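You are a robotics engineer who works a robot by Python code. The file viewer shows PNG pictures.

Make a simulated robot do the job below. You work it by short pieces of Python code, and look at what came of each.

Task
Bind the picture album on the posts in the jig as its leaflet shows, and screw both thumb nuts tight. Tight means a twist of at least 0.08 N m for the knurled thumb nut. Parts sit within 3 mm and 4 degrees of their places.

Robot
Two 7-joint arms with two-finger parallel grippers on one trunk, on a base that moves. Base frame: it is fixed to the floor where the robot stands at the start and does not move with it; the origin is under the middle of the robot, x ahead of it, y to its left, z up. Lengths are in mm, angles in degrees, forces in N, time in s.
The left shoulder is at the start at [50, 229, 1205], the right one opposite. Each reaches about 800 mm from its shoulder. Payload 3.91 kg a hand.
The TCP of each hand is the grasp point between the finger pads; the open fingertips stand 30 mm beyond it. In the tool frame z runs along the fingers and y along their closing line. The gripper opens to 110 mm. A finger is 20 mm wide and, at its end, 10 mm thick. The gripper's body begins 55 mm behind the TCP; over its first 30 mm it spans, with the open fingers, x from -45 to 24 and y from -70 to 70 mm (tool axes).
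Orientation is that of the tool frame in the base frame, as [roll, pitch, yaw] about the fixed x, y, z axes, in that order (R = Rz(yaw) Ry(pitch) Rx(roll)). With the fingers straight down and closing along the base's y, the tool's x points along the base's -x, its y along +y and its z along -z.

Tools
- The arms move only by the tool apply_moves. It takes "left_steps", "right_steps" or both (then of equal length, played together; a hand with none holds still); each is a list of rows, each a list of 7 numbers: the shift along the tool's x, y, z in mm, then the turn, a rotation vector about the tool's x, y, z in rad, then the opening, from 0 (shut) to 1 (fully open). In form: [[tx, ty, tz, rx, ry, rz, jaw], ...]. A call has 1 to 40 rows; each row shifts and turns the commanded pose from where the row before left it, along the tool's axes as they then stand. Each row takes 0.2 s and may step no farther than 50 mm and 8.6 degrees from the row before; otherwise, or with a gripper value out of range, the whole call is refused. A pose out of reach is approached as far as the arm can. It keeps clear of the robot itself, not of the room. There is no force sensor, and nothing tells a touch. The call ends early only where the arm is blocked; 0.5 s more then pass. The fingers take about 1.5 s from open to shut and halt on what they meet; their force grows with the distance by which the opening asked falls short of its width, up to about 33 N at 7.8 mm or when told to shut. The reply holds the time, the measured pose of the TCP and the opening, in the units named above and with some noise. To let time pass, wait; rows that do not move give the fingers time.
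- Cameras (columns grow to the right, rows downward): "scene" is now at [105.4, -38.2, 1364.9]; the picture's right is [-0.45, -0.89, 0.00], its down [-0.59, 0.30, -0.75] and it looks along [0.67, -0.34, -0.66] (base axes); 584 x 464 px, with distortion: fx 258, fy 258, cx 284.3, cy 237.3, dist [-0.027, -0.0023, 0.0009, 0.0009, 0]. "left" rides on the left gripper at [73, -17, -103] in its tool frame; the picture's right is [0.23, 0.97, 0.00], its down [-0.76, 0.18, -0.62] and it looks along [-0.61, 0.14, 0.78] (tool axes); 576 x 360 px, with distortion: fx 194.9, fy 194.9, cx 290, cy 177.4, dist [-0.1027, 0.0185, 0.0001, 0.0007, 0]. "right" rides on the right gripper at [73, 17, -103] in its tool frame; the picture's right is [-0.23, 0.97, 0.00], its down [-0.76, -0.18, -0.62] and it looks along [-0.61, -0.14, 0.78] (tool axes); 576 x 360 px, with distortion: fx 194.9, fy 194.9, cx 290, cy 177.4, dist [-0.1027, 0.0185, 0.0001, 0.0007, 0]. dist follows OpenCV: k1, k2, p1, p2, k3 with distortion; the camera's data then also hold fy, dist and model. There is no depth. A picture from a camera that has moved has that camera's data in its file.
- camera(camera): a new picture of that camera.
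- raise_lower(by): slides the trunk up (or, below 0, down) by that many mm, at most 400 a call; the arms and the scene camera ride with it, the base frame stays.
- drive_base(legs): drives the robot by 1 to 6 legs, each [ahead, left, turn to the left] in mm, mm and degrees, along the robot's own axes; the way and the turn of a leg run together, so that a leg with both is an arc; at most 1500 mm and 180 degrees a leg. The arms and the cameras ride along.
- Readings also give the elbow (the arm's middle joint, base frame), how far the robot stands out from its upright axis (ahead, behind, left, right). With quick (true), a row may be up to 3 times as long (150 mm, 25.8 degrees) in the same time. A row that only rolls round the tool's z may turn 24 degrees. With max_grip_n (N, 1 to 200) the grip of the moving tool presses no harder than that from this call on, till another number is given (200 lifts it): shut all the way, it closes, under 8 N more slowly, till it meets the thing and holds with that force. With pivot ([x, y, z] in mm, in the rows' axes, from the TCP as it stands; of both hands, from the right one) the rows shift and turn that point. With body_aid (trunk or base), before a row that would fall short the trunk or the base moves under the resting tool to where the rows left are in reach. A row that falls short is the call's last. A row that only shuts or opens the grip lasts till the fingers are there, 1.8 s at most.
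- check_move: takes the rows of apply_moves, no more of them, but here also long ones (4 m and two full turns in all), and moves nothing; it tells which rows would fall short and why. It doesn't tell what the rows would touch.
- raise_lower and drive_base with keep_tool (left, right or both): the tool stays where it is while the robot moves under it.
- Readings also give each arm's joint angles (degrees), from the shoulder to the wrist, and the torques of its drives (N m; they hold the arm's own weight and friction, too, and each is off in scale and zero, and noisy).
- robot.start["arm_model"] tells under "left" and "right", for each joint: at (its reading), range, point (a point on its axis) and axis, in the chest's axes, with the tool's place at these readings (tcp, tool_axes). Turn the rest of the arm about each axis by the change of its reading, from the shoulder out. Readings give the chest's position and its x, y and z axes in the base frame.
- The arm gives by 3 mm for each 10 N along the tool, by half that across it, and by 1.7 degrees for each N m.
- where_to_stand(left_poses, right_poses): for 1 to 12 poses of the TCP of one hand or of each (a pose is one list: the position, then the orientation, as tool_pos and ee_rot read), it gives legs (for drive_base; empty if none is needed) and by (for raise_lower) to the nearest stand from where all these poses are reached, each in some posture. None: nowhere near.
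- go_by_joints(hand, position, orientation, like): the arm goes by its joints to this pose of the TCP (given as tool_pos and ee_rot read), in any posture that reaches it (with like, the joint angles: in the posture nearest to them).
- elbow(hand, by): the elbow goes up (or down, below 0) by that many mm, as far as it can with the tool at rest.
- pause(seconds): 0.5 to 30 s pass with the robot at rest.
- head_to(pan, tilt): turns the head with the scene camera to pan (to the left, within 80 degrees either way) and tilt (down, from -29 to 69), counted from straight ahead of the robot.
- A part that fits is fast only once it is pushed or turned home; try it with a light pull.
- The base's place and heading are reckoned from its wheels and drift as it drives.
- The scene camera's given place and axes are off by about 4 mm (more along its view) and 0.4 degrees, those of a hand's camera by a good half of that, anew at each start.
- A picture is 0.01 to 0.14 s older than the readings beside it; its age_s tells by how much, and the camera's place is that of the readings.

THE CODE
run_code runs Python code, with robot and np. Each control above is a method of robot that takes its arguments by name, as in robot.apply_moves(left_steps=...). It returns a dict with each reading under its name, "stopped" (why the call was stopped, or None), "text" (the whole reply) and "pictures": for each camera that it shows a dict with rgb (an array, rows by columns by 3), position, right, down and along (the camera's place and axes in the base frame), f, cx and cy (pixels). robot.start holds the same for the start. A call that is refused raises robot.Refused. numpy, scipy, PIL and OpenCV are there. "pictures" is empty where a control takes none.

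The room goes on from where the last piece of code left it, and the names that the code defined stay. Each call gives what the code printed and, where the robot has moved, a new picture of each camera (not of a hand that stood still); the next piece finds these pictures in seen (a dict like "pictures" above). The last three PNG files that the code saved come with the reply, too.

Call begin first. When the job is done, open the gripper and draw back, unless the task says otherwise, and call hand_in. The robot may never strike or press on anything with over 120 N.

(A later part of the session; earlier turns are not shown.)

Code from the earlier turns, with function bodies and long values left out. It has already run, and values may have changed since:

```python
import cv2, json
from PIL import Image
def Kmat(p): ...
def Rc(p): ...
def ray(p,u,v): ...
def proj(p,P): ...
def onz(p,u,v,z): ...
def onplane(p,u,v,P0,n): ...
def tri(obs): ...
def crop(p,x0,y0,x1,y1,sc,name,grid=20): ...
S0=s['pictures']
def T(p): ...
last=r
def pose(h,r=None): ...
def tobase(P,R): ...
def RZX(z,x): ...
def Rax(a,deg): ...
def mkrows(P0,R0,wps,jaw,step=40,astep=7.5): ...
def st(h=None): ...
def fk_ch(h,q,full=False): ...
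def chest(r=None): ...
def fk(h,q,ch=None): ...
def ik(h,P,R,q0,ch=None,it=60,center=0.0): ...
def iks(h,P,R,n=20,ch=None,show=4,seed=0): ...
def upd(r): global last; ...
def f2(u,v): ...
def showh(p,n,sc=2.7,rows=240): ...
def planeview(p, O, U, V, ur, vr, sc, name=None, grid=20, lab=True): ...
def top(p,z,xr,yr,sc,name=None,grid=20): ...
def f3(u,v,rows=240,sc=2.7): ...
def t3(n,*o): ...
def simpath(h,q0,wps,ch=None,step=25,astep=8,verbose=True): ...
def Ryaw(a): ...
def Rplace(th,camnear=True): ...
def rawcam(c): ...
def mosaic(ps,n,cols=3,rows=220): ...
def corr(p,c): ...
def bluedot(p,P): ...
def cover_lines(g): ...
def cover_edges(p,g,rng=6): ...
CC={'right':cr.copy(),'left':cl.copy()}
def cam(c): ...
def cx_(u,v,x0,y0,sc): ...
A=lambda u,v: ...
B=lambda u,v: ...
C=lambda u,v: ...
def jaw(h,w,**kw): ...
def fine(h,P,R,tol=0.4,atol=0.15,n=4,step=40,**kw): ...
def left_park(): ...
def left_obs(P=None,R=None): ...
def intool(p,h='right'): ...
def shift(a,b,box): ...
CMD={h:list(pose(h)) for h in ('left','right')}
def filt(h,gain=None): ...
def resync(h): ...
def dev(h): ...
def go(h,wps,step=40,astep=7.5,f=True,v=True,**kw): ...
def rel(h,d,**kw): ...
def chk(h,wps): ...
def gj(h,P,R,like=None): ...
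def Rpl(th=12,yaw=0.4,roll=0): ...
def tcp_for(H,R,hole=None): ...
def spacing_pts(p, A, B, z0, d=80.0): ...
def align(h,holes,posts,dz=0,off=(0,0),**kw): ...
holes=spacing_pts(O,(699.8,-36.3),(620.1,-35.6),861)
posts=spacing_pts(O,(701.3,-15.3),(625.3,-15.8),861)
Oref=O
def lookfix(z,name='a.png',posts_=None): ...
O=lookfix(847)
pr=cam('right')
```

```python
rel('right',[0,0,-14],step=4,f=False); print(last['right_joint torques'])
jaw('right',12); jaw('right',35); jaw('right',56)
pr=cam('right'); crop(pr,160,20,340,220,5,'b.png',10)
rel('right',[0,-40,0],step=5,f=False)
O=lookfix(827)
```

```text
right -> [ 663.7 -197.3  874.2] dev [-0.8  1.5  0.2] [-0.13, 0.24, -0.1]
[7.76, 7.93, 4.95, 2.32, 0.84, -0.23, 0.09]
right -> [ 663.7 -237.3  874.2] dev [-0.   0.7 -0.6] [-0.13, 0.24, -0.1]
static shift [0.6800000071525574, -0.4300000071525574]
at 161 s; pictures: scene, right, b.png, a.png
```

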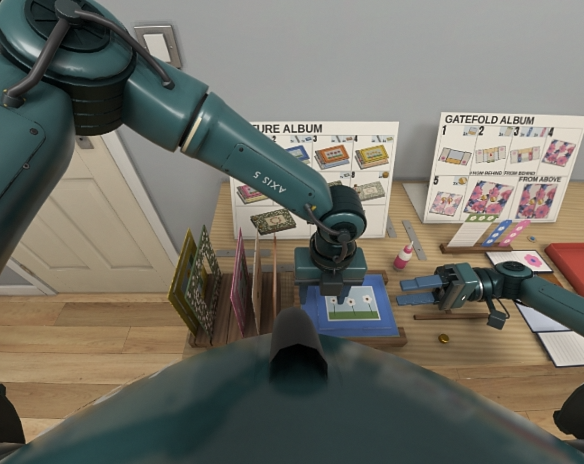

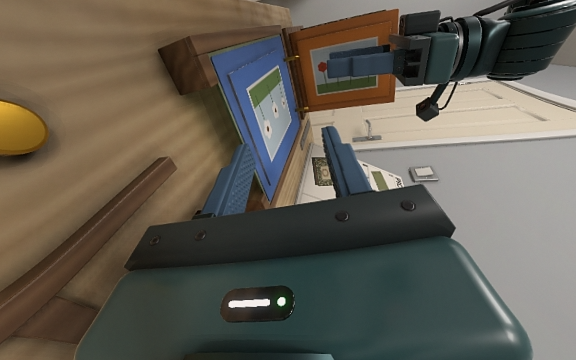

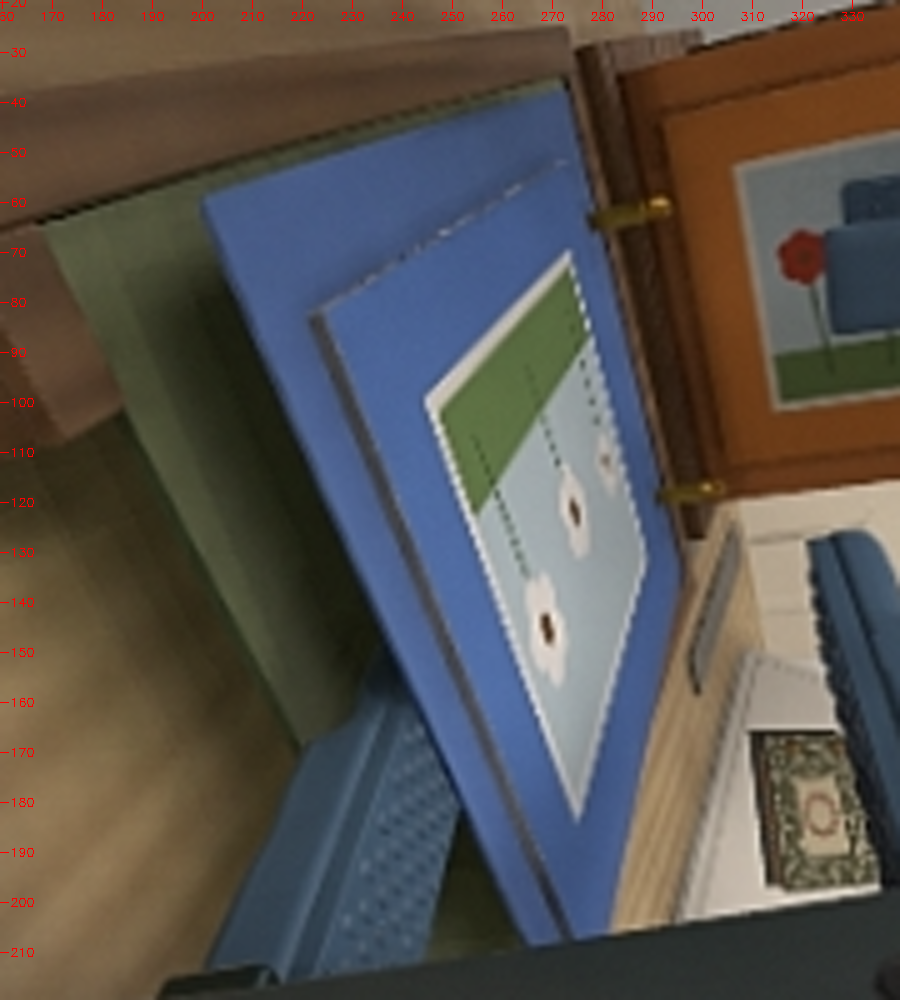

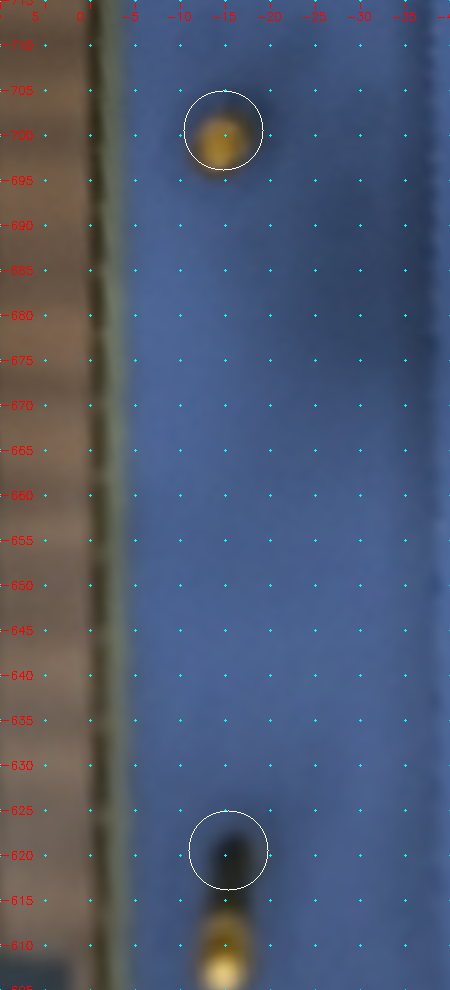

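```python
rel('right',[0,-10,70]); jaw('right',40)
left_park()
wps=[([680,-300,1020],Ryaw(0)),([868,-336,960],Ryaw(0)),([868,-336,880],Ryaw(0))]
chk('right',wps); go('right',wps); st('right')
pr=cam('right'); top(pr,797,(780,1040),(-420,-230),4.5,'a.png',10);
```

```text
right -> [ 663.7 -247.3  944.2] dev [-0.7  1.1 -1.3] [-0.23, 0.24, -0.2]
left -> [ 640.  430. 1130.] dev [-0.6 -0.5  0.1] [0.0, 0.2, -0.1]
every row is in reach
right -> [ 868. -336.  880.] dev [-1.3  1.  -1.2] [0.1, 0.1, -0.0]
right P [ 866.7 -335.   878.8] z [-0.002, 0.002, -1.0] x [-1.0, 0.0, 0.002] w 39.8 q [59.5, 38.9, -55.8, 57.1, 63.3, -88.3, 11.6] elb [ 571.8 -381.4 1087.7]
at 171 s; pictures: scene, right, left, a.png
```

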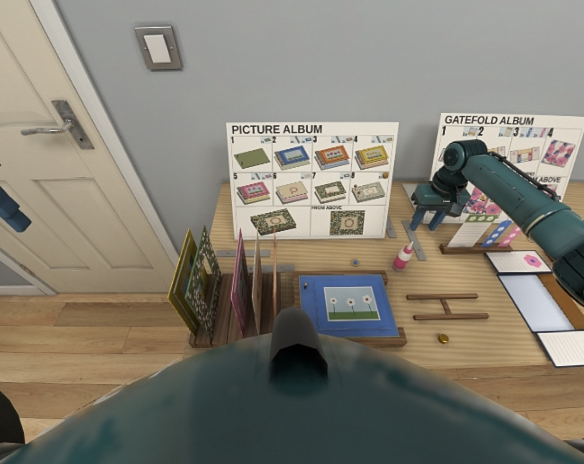

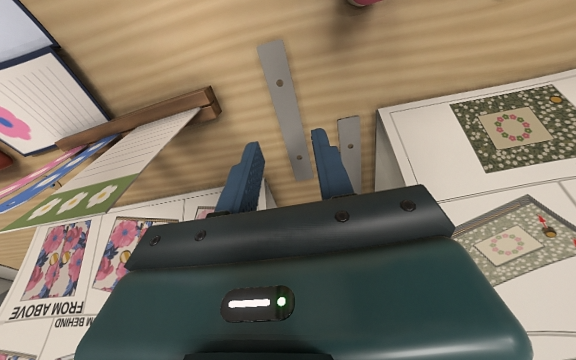

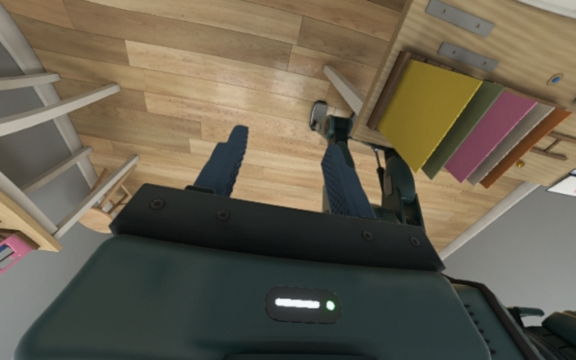

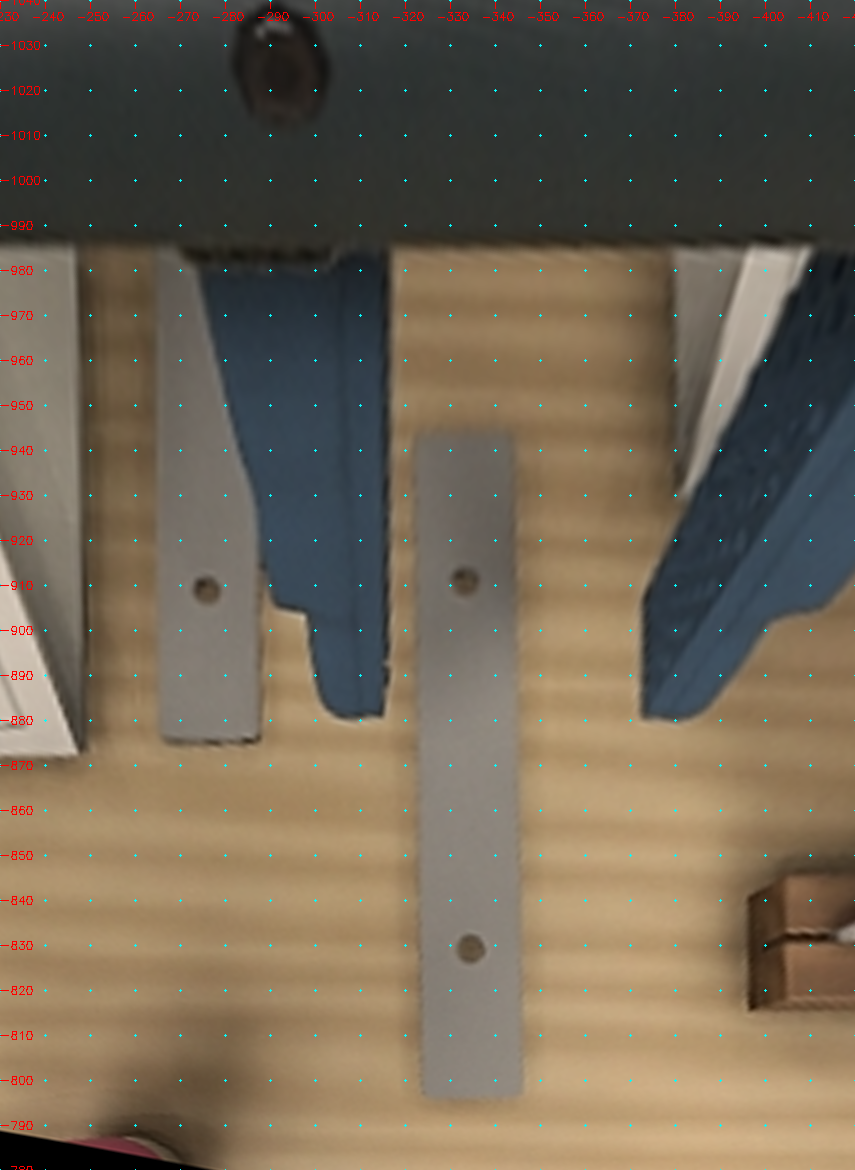

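```python
def tau(h,n=1):
    T_=[np.array(last[h+'_joint torques'])]
    for i in range(n-1): upd(robot.pause(seconds=0.5)); T_.append(np.array(last[h+'_joint torques']))
    return np.mean(T_,0)
def jac(h):
    c,C=chest(); P,R,pts,ax=fk_ch(h,last[h+'_joint angles'],True)
    return np.r_[C@np.cross(ax,P-pts).T/1000,C@ax.T]
def force(h,t0,t1=None):
    J=jac(h)[:3]; d=(tau(h) if t1 is None else t1)-t0
    W=np.diag(1/np.array([.4,.4,.25,.25,.06,.06,.04]))
    return -np.linalg.lstsq(W@J.T,W@d,rcond=None)[0]   # force of the world on the hand
def touch(h,d,n,lim=3.0,t0=None):
    t0=tau(h,2) if t0 is None else t0; u=-np.array(d,float)/np.linalg.norm(d)
    for i in range(n):
        rel(h,d,f=False,v=False); F=force(h,t0); print(np.round(CMD[h][0],1),'dev',dev(h)[0],'F',F)
        if F@u>lim: return True
    return False
go('right',[([869.5,-335.3,845],Ryaw(0.8))],step=15); rel('right',[0,0,-8],step=4)
touch('right',[0,0,-1.5],9)
```

```text
right -> [ 869.5 -335.3  845. ] dev [-0.6 -1.3 -0.4] [0.3, 0.0, -0.3]
right -> [ 869.4 -335.5  836.9] dev [-1.4 -2.3 -0.4] [0.25, 0.1, -0.26]
[ 869.2 -335.8  835.4] dev [-0.2  0.1  0.2] F [-0.3 -0.1  0.9]
[ 869.2 -335.8  833.9] dev [-0.3  0.  -0.4] F [-0.2 -0.1  1. ]
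[ 869.2 -335.8  832.4] dev [-0.7  0.4 -0.3] F [-0.  -0.1  1.1]
[ 869.2 -335.8  830.9] dev [-1.7 -0.2  0.6] F [-0.3  0.1  1.6]
[ 869.2 -335.8  829.4] dev [0.5 0.7 1.8] F [-0.4 -0.   2. ]
[ 869.2 -335.8  827.9] dev [0.6 0.8 3.2] F [-1.3 -1.6  5.2]
at 176 s; pictures: scene, right
```

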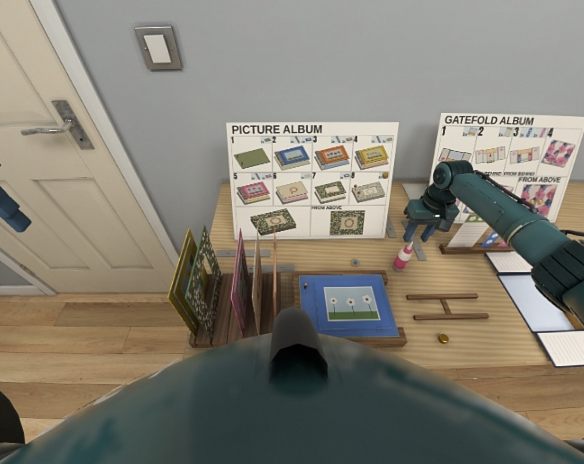

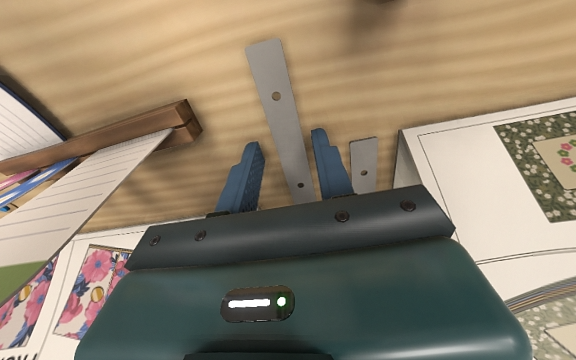

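```python
rel('right',[0,0,1.2],f=False); jaw('right',0,max_grip_n=15); print(last['right_gripper_width'])
rel('right',[0,0,25],step=5); print(last['right_gripper_width'])
MOUNT={}
for h,p in (('right',None),('left',None)):
    sy=1 if h=='right' else -1
    base=dict(S0[h]); base['position']=np.array([73.,17*sy,-103]); 
    al=np.array([-0.6076,-0.1416*sy,0.7815]); ri=np.array([-0.2272*sy,0.9738,0]); al/=np.linalg.norm(al); ri-=al*(ri@al); ri/=np.linalg.norm(ri)
    base['along'],base['right'],base['down']=al,ri,np.cross(al,ri)
    MOUNT[h]=corr(base,CC[h]); print(h,MOUNT[h]['position'],np.round(base['down'],3).tolist())
def camT(h,p=None):   # picture with the camera in the tool frame
    p=p or rawcam(h); q=dict(MOUNT[h]); q['rgb']=p['rgb']; return q
def camC(h,p=None):   # picture with the camera placed by the tracked pose
    q=camT(h,p); P,R=CMD[h]; q['position']=P+R@q['position']
    for k in ('right','down','along'): q[k]=R@q[k]
    return q
pt=camT('right'); planeview(pt,[0,0,28],[0,1,0],[1,0,0],(30,-30),(-80,80),7,'a.png',5);
```

```text
right -> [ 869.2 -335.8  829.1] dev [0.6 0.8 2. ] [-0.18, -0.22, -0.32]
21.5
right -> [ 869.2 -335.8  854.1] dev [-0.4  0.5  0.2] [0.02, -0.21, -0.12]
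21.2
right [  74.6   21.3 -104.2] [-0.761, -0.178, -0.624]
left [  74.7  -14.8 -106.8] [-0.761, 0.178, -0.624]
at 179 s; pictures: scene, right, a.png
```

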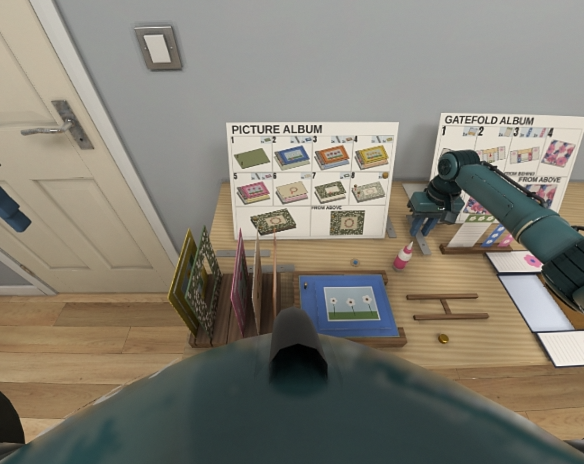

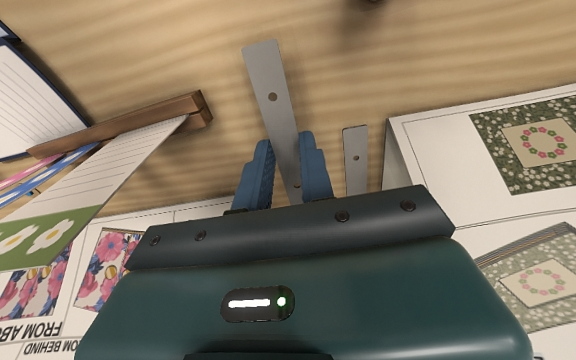

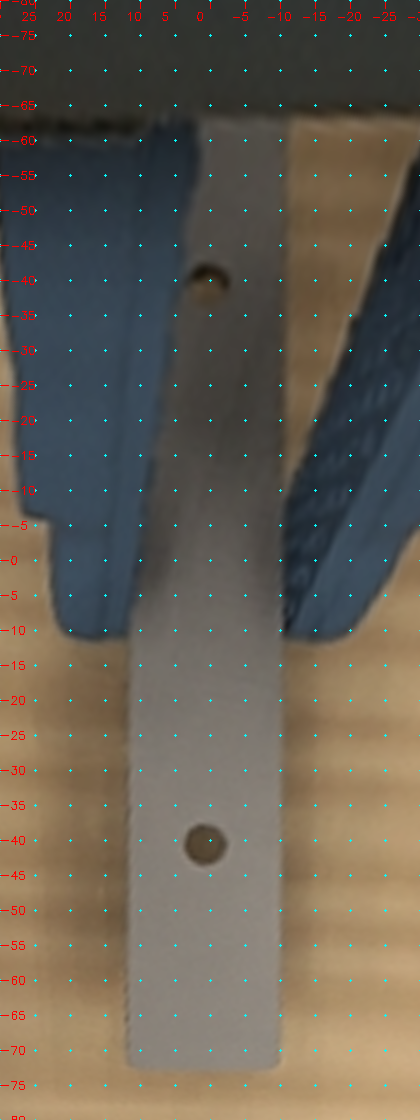

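```python
go('right',[([850,-335,990],Ryaw(0.4)),([680,-200,990],Ryaw(0.4)),([661,-50,940],Ryaw(0.4)),([661,-35,892],Ryaw(0.4))],step=30)
pt=camT('right'); planeview(pt,[0,0,28],[0,1,0],[1,0,0],(50,-30),(-70,80),7,'a.png',5);
pc=camC('right'); top(pc,853,(590,730),(-60,20),8,'b.png',5);
```

```text
right -> [661. -35. 892.] dev [-1.2 -0.9 -0. ] [0.1, -0.1, 0.2]
at 184 s; pictures: scene, right, a.png, b.png
```

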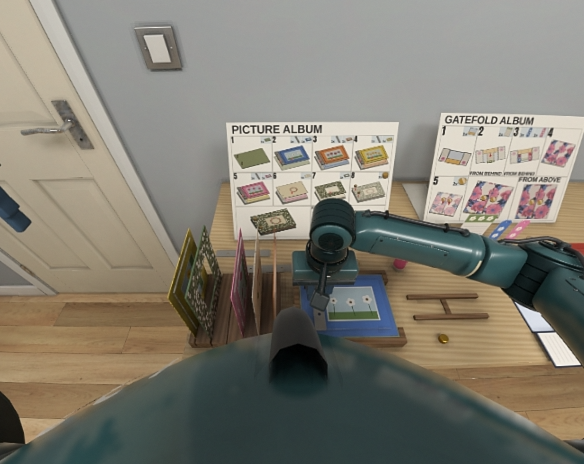

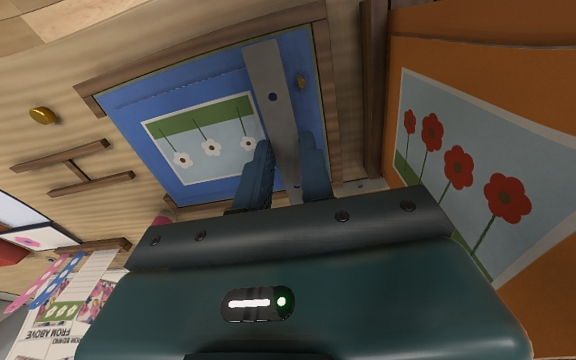

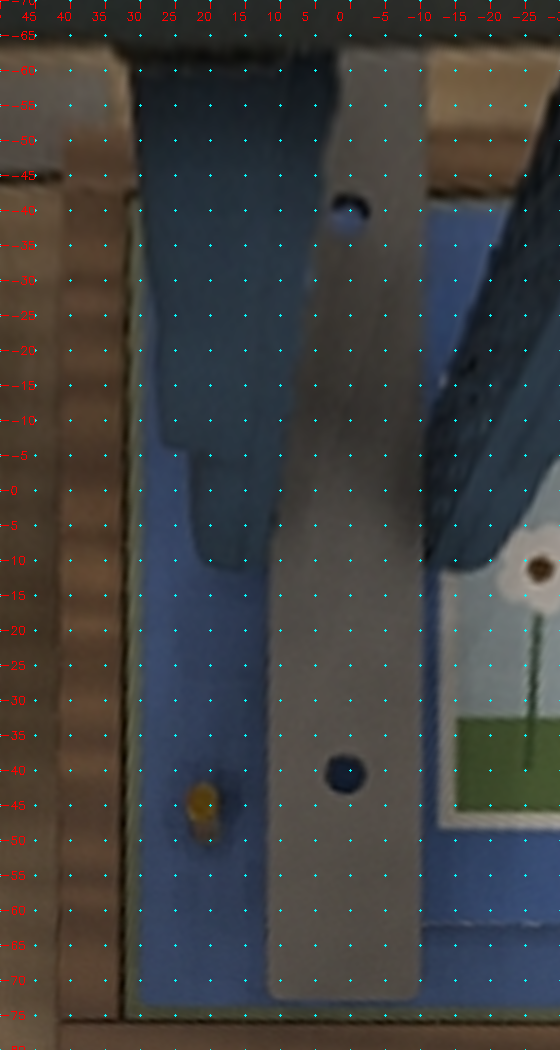

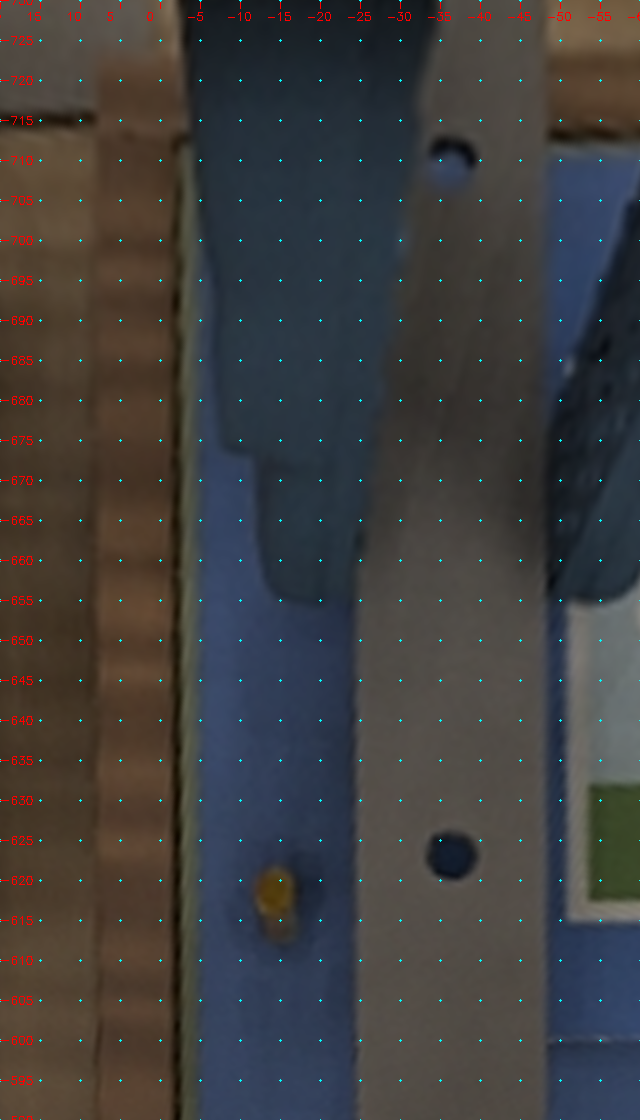

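```python
go('right',[([659.9,-14.7,CMD['right'][0][2]],Ryaw(0.3))],step=8,f=False); rel('right',[0,0,-5],f=False)
def sview(name='a.png',z=28):
    pt=camT('right'); a=planeview(pt,[0,0,z],[0,1,0],[1,0,0],(15,-15),(-55,-25),16,None,5); b=planeview(pt,[0,0,z],[0,1,0],[1,0,0],(15,-15),(25,55),16,None,5)
    Image.fromarray(np.vstack([a,b])).save(name)
sview()
```

```text
right -> [659.9 -14.7 892. ] dev [-0.3 -0.1  1.1] [0.0, -0.1, 0.0]
right -> [659.9 -14.7 887. ] dev [-2.2 -1.3  2.4] [-0.0, -0.0, 0.1]
at 186 s; pictures: scene, right, a.png
```

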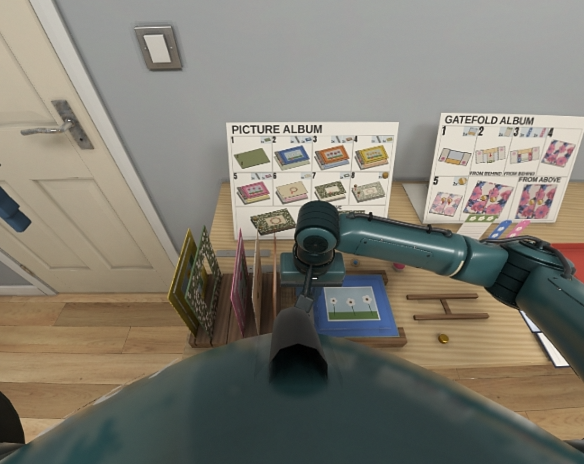

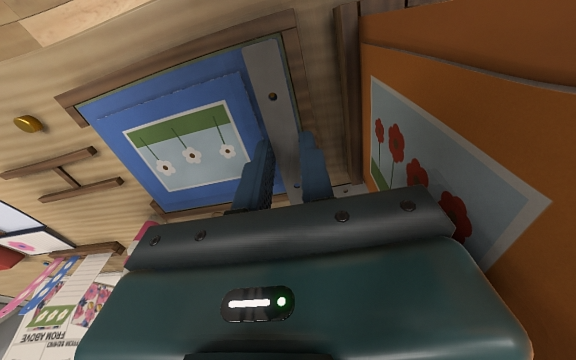

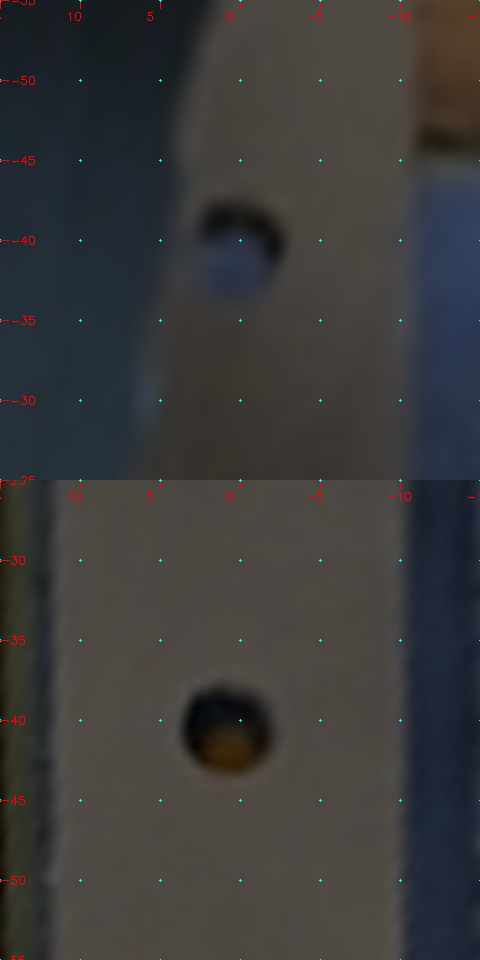

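```python
def sview2(z=28):
    pt=camT('right'); a=planeview(pt,[0,0,z],[0,1,0],[1,0,0],(10,-10),(-52,-28),14,None,5); b=planeview(pt,[0,0,z],[0,1,0],[1,0,0],(10,-10),(28,52),14,None,5)
    return np.clip(np.vstack([a,b])*1.6,0,255).astype(np.uint8)
ims=[]
rel('right',[0,-0.7,-2.5],f=False); t0=tau('right',2); ims.append(sview2())
for i in range(3):
    hit=touch('right',[0,0,-2.5],1,t0=t0); ims.append(sview2())
    if hit: break
Image.fromarray(np.hstack(ims)).save('a.png')
```

```text
right -> [659.9 -15.4 884.5] dev [-0.9  0.5  1.1] [-0.0, -0.0, 0.0]
[659.9 -15.4 882. ] dev [-0.2 -0.8  1.3] F [-0.2 -0.3  1. ]
[659.9 -15.4 879.5] dev [-1.  -0.2  1.3] F [-0.2 -0.2 -0.4]
[659.9 -15.4 877. ] dev [-0.8 -1.7  2.5] F [-0.  -0.4  0.1]
at 188 s; pictures: scene, right, a.png
```

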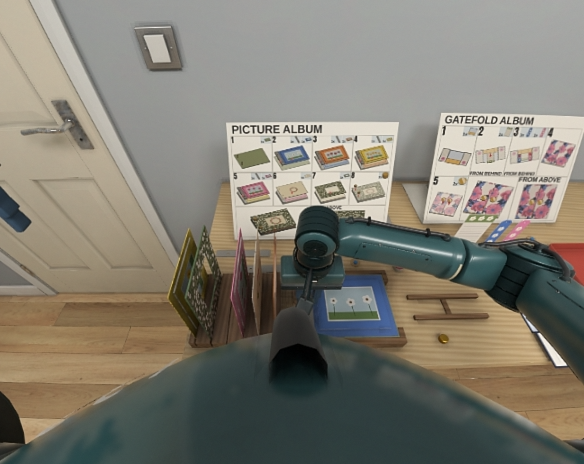

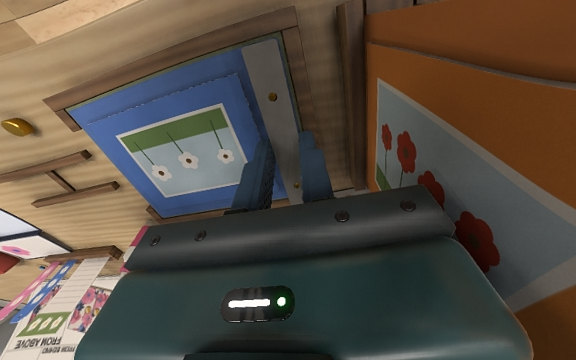

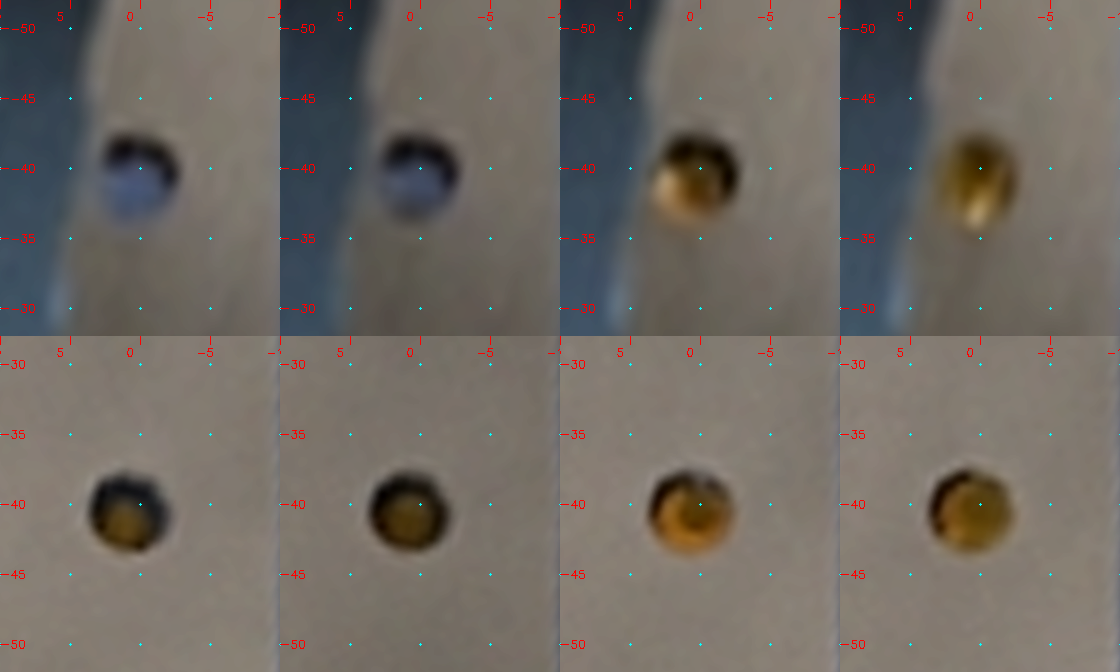

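```python
hit=touch('right',[0,0,-4],4,t0=t0); 
if not hit:
    jaw('right',30); rel('right',[0,0,45],step=15); rel('right',[-10,-25,10])
pc=cam('right'); top(pc,830,(570,750),(-120,30),6,'a.png',10); print(CMD['right'][0])
```

```text
[659.9 -15.4 873. ] dev [-0.5 -1.   1.8] F [-0.1 -0.2 -0.1]
[659.9 -15.4 869. ] dev [-0.7 -1.   0.3] F [-0.1 -0.4 -0.3]
[659.9 -15.4 865. ] dev [-0.9 -0.8  1.2] F [ 0.1 -0.1 -0. ]
[659.9 -15.4 861. ] dev [-0.6 -0.2  0.8] F [-0.2 -0.3 -0.2]
right -> [659.9 -15.4 906. ] dev [-1.3 -0.5  2.1] [0.0, -0.1, 0.1]
right -> [649.7 -40.5 916.3] dev [-0.3 -1.   1.2] [0.1, -0.08, 0.09]
[649.7 -40.6 916.5]
at 192 s; pictures: scene, right, a.png
```

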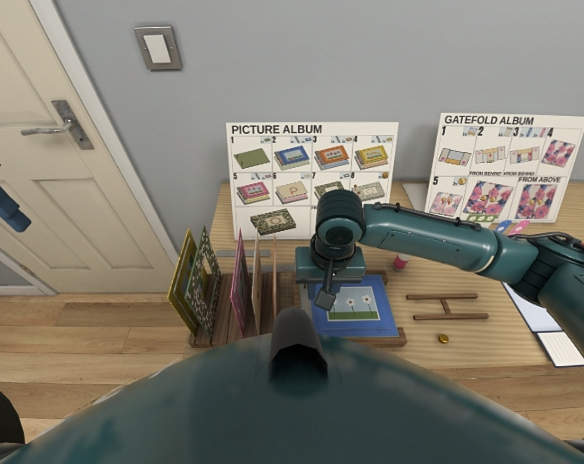

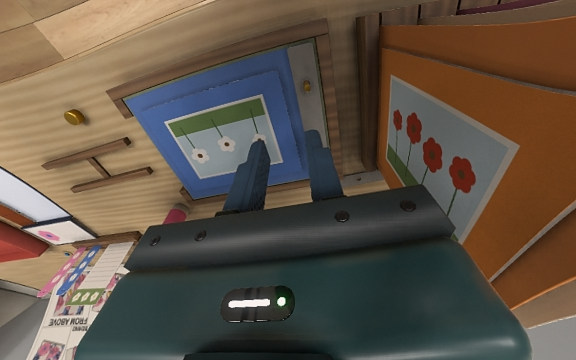

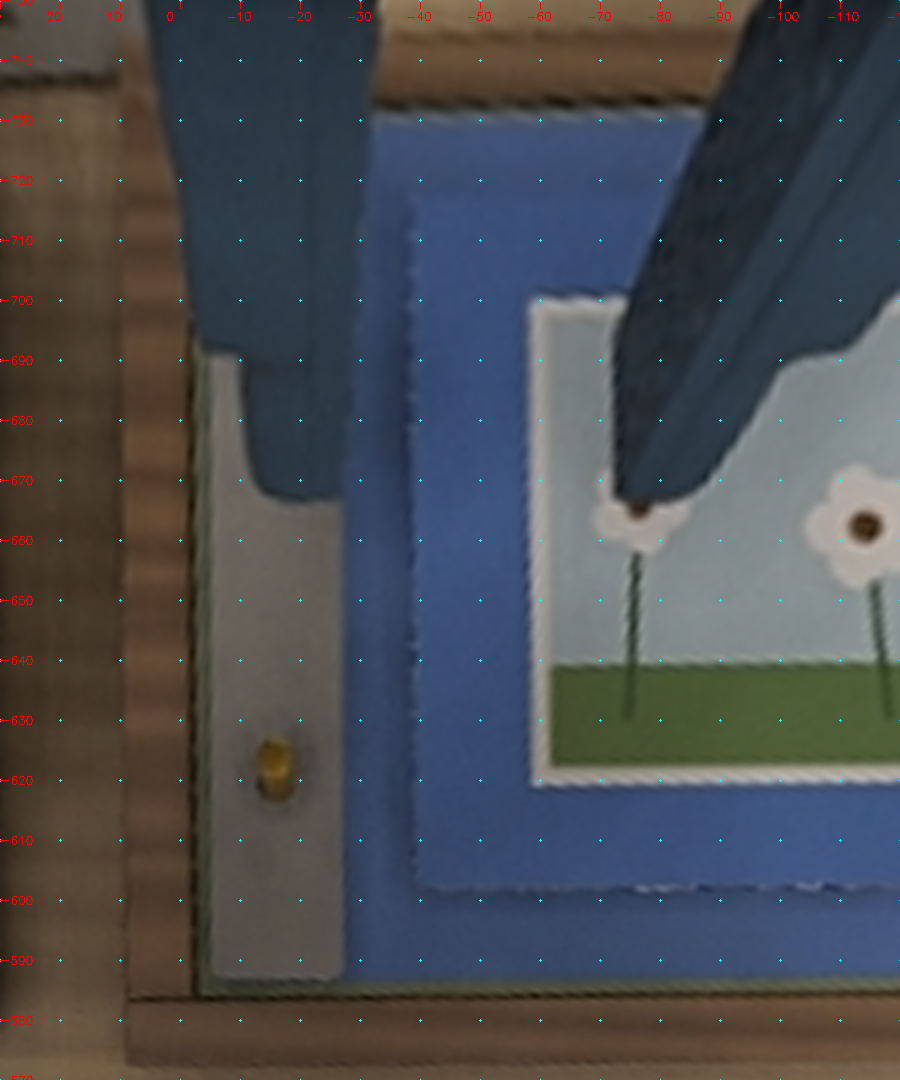

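```python
def above_page(y,z=1045):
    P,R=CMD['right']
    go('right',[([P[0],min(P[1],-60),1100],R),([660,-60,1110],Ryaw(90)),([658,y,1100],Ryaw(180.4)),([658.5,y,z],Ryaw(180.4))])
    jaw('right',22,max_grip_n=200)
    pc=camC('right'); top(pc,z-44,(570,750),(y-40,y+40),6,'a.png',10)
above_page(49.7)
```

```text
right -> [ 658.5   49.7 1045. ] dev [ 0.6 -0.2 -0.5] [-0.1, 0.4, -0.1]
at 200 s; pictures: scene, right, a.png
```

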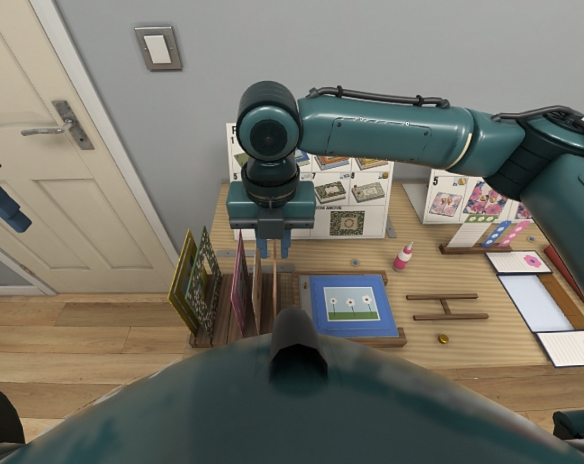

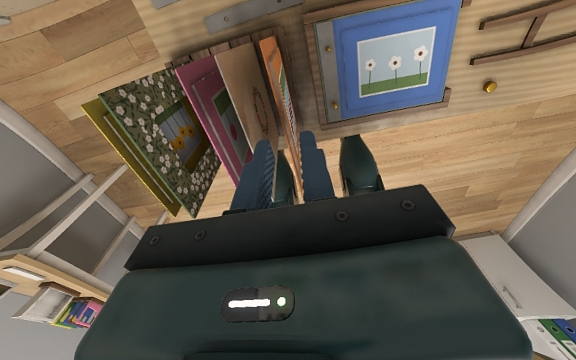

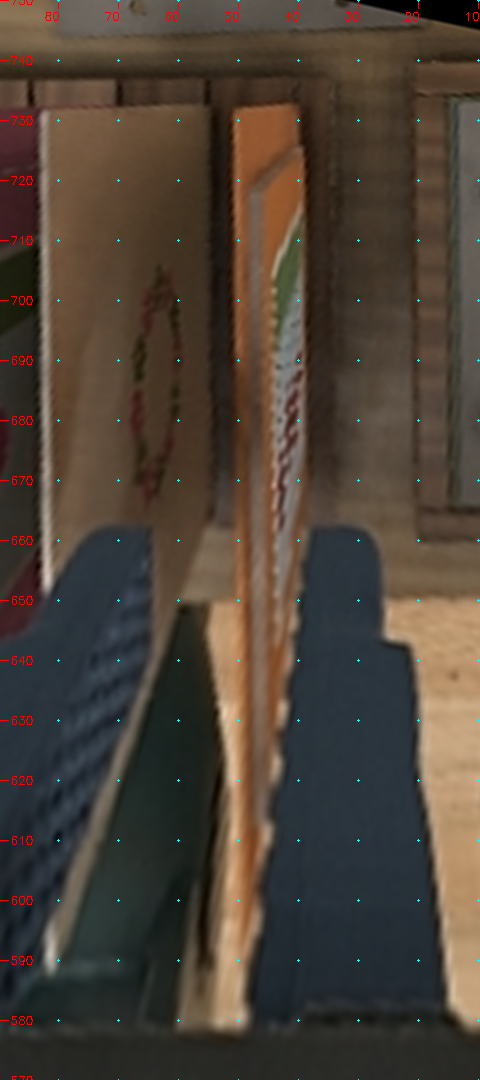

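```python
def grip_lift(y,z=1003.5,x=659):
    go('right',[([x,y,z],Ryaw(180.4))],step=12); jaw('right',0,max_grip_n=200); w=last['right_gripper_width']
    rel('right',[0,0,20],step=5); rel('right',[0,0,30],step=10); rel('right',[0,0,z-1003.5+177],step=30); print('width',w,last['right_gripper_width'])
def carry(hz=864,th=12):
    y=CMD['right'][0][1]; z=CMD['right'][0][2]
    go('right',[([655,min(y,20),z],Ryaw(150)),([650,-70,z],Ryaw(90)),([660,-170,1200],Ryaw(30)),([660,-210,1130],Ryaw(0)),([660,-225,1040],Rpl(40)),([660,-220,970],Rpl(th))],step=30,astep=6)
    go('right',[(tcp_for([660,-38,hz],Rpl(th)),Rpl(th))],step=20)
def observe(z=861):
    global Oref
    left_obs(); upd(robot.pause(seconds=0.5)); Oref=camC('left'); top(Oref,z,(600,720),(-60,10),9,'a.png',5)
grip_lift(49.2); carry(); observe()
```

```text
right -> [ 659.    49.2 1003.5] dev [ 0.7 -0.7 -0.8] [-0.1, 0.4, -0.1]
right -> [ 659.1   49.1 1023.4] dev [-0.9 -0.  -0.1] [0.12, -0.06, 0.01]
right -> [ 659.    49.1 1053.4] dev [-1.   0.3  0.3] [-0.0, -0.05, -0.09]
right -> [ 658.8   49.1 1230.4] dev [ 0.6 -0.8 -0.1] [-0.0, -0.04, -0.07]
width 2.9 2.7
right -> [ 660. -220.  970.] dev [-0.2 -0.6 -1.5] [0.2, -0.2, 0.2]
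right -> [ 660.3 -218.   902.3] dev [ 0.2  0.8 -1.4] [-0.3, -0.1, -0.3]
left -> [637. -38. 925.] dev [-0.7 -2.1  0.5] [-0.3, -0.0, 0.02]
at 222 s; pictures: scene, right, left, a.png
```

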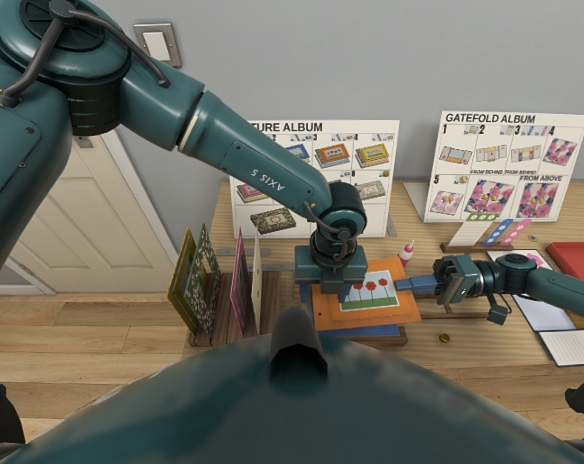

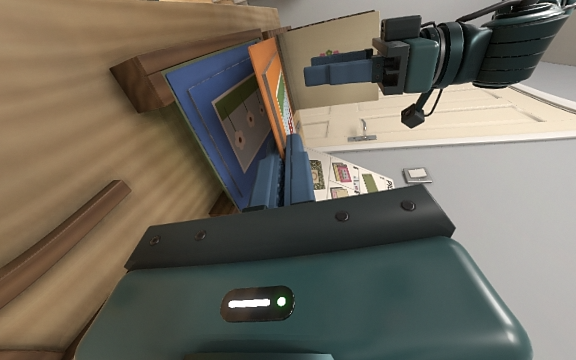

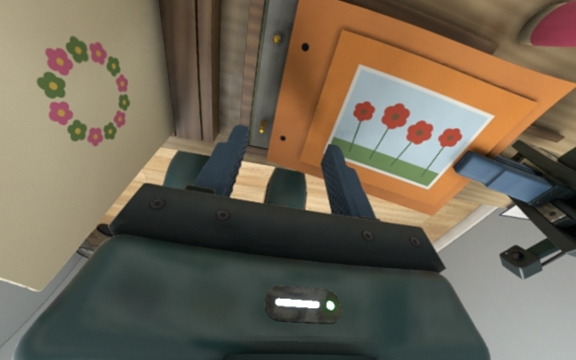

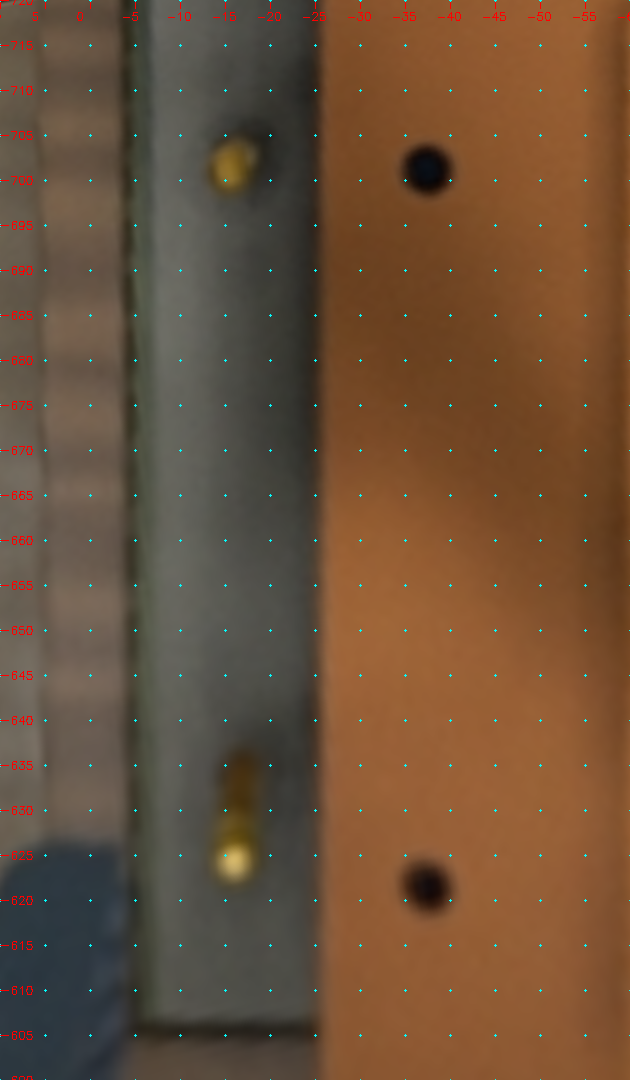

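```python
def px(u,v): return (720-v/9,10-u/9)
def doalign(hf,hn,pf,pn,z=861):
    global holes,posts
    holes=spacing_pts(Oref,px(*hf),px(*hn),z); posts=spacing_pts(Oref,px(*pf),px(*pn),z); print(holes,posts)
    align('right',holes,posts,step=10); rel('right',[0,0,posts[0][2]+3.5-holes[0][2]],f=False)
    lookfix(posts[0][2]+3.5)
doalign((427,170),(427,887),(230,172),(234,862))
```

```text
(array([701. , -37.5, 860.3]), array([621. , -37.5, 860.3])) (array([700.2, -15.2, 853.7]), array([620.2, -15.7, 853.7]))
turn 0.33 shift [-0.9 22.1  0. ]
right -> [ 660.5 -195.8  902.1] dev [-0.1 -0.8 -0.1] [0.25, -0.08, 0.01]
right -> [ 660.5 -195.8  899. ] dev [ 0.9 -1.7 -1.1] [0.15, -0.08, 0.01]
static shift [0.550000011920929, -0.30000001192092896]
at 224 s; pictures: scene, right, a.png
```

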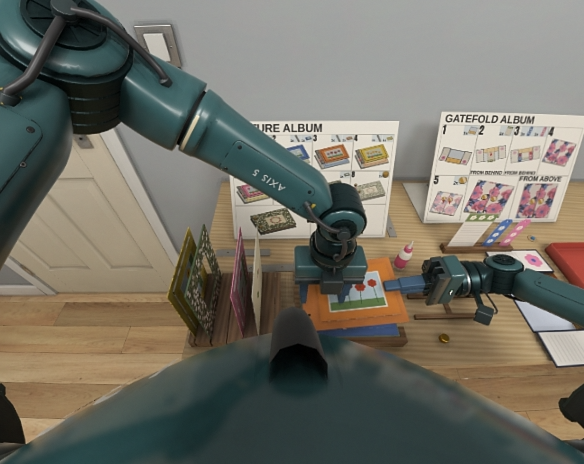

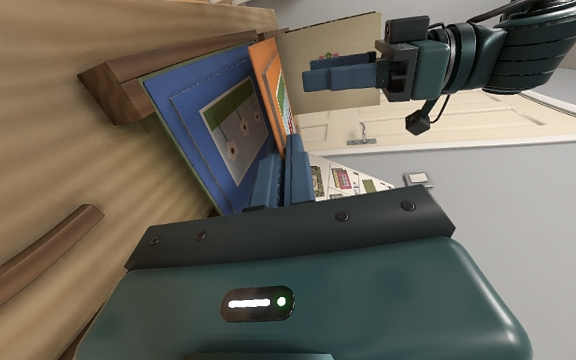

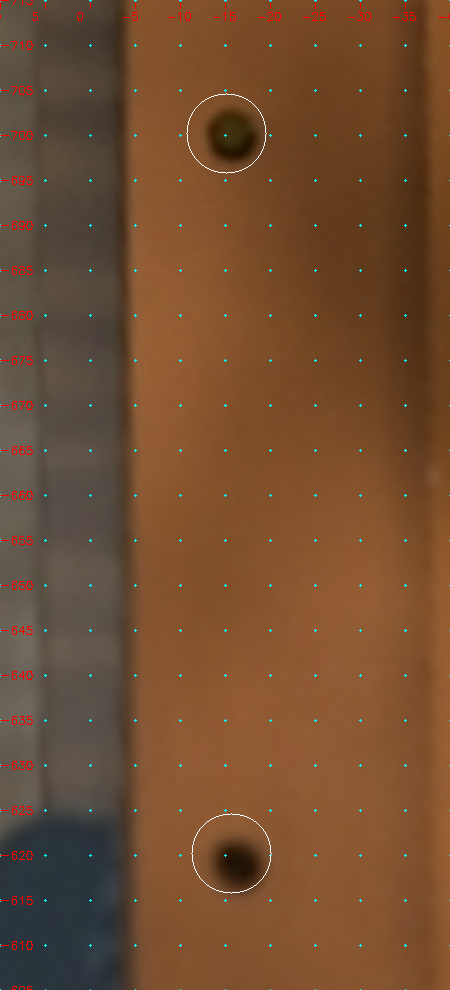

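```python
t0=tau('right',2); touch('right',[0,0,-2.75],4,lim=1.5,t0=t0)
O=lookfix(847); pr=cam('right'); crop(pr,220,20,340,160,5,'b.png',10)
```

```text
[ 660.5 -195.8  896.2] dev [-0.  -0.9  0.5] F [0.2 0.1 0.2]
[ 660.5 -195.8  893.5] dev [ 1.  -1.1 -0.8] F [-0.3 -0.6  0.6]
[ 660.5 -195.8  890.7] dev [ 0.1 -0.7 -0.3] F [-0.4 -0.6  0.6]
[ 660.5 -195.8  888. ] dev [ 0.8 -1.7 -0.5] F [ 0.3 -0.8  0.3]
static shift [-0.03999999910593033, -0.1599999964237213]
at 227 s; pictures: scene, right, a.png, b.png
```

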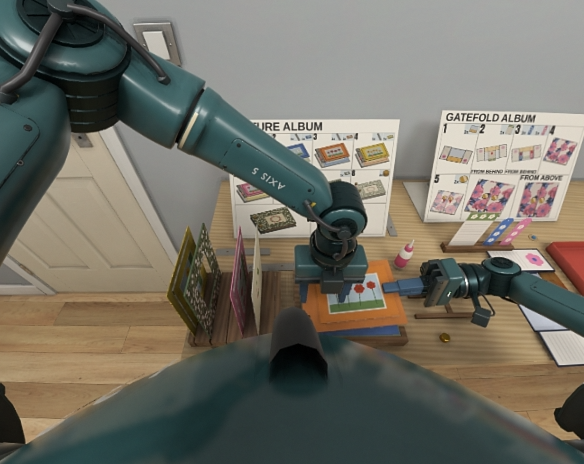

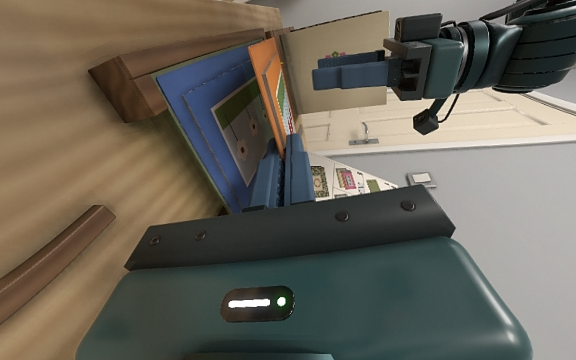

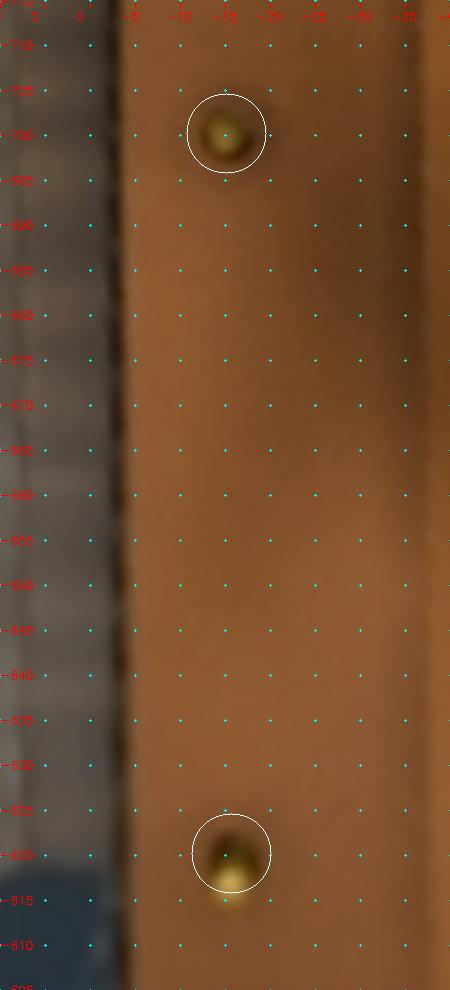

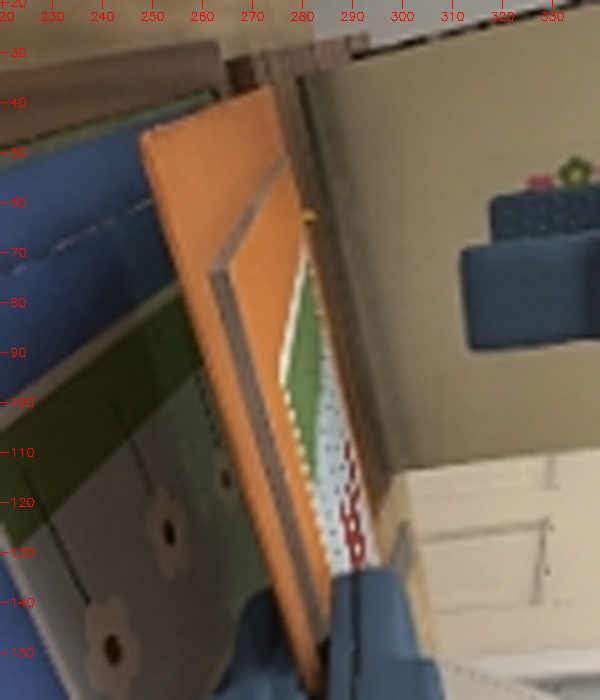

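```python
def release(ztcp,w=54):
    dz=ztcp-CMD['right'][0][2]; n=int(np.ceil(abs(dz)/3.5))
    hit=touch('right',[0,0,dz/n],n,lim=2.0,t0=t0)
    if hit: print('contact'); return
    jaw('right',12); jaw('right',33); jaw('right',w)
    rel('right',[0,-40,0],step=5,f=False)
    pr=cam('right'); crop(pr,160,20,340,220,5,'b.png',10)
release(877.7)
```

```text
[ 660.5 -195.8  884.6] dev [ 0.7 -0.1  0.5] F [-0.  -0.4  0.1]
[ 660.5 -195.8  881.1] dev [ 0.3 -0.9 -0.7] F [ 0.1 -0.4  0.2]
[ 660.5 -195.8  877.7] dev [ 0.4 -0.2  0.1] F [ 0.  -0.7  0.4]
right -> [ 660.5 -235.8  877.7] dev [ 1.1 -0.5 -1. ] [0.35, -0.08, 0.01]
at 233 s; pictures: scene, right, b.png
```

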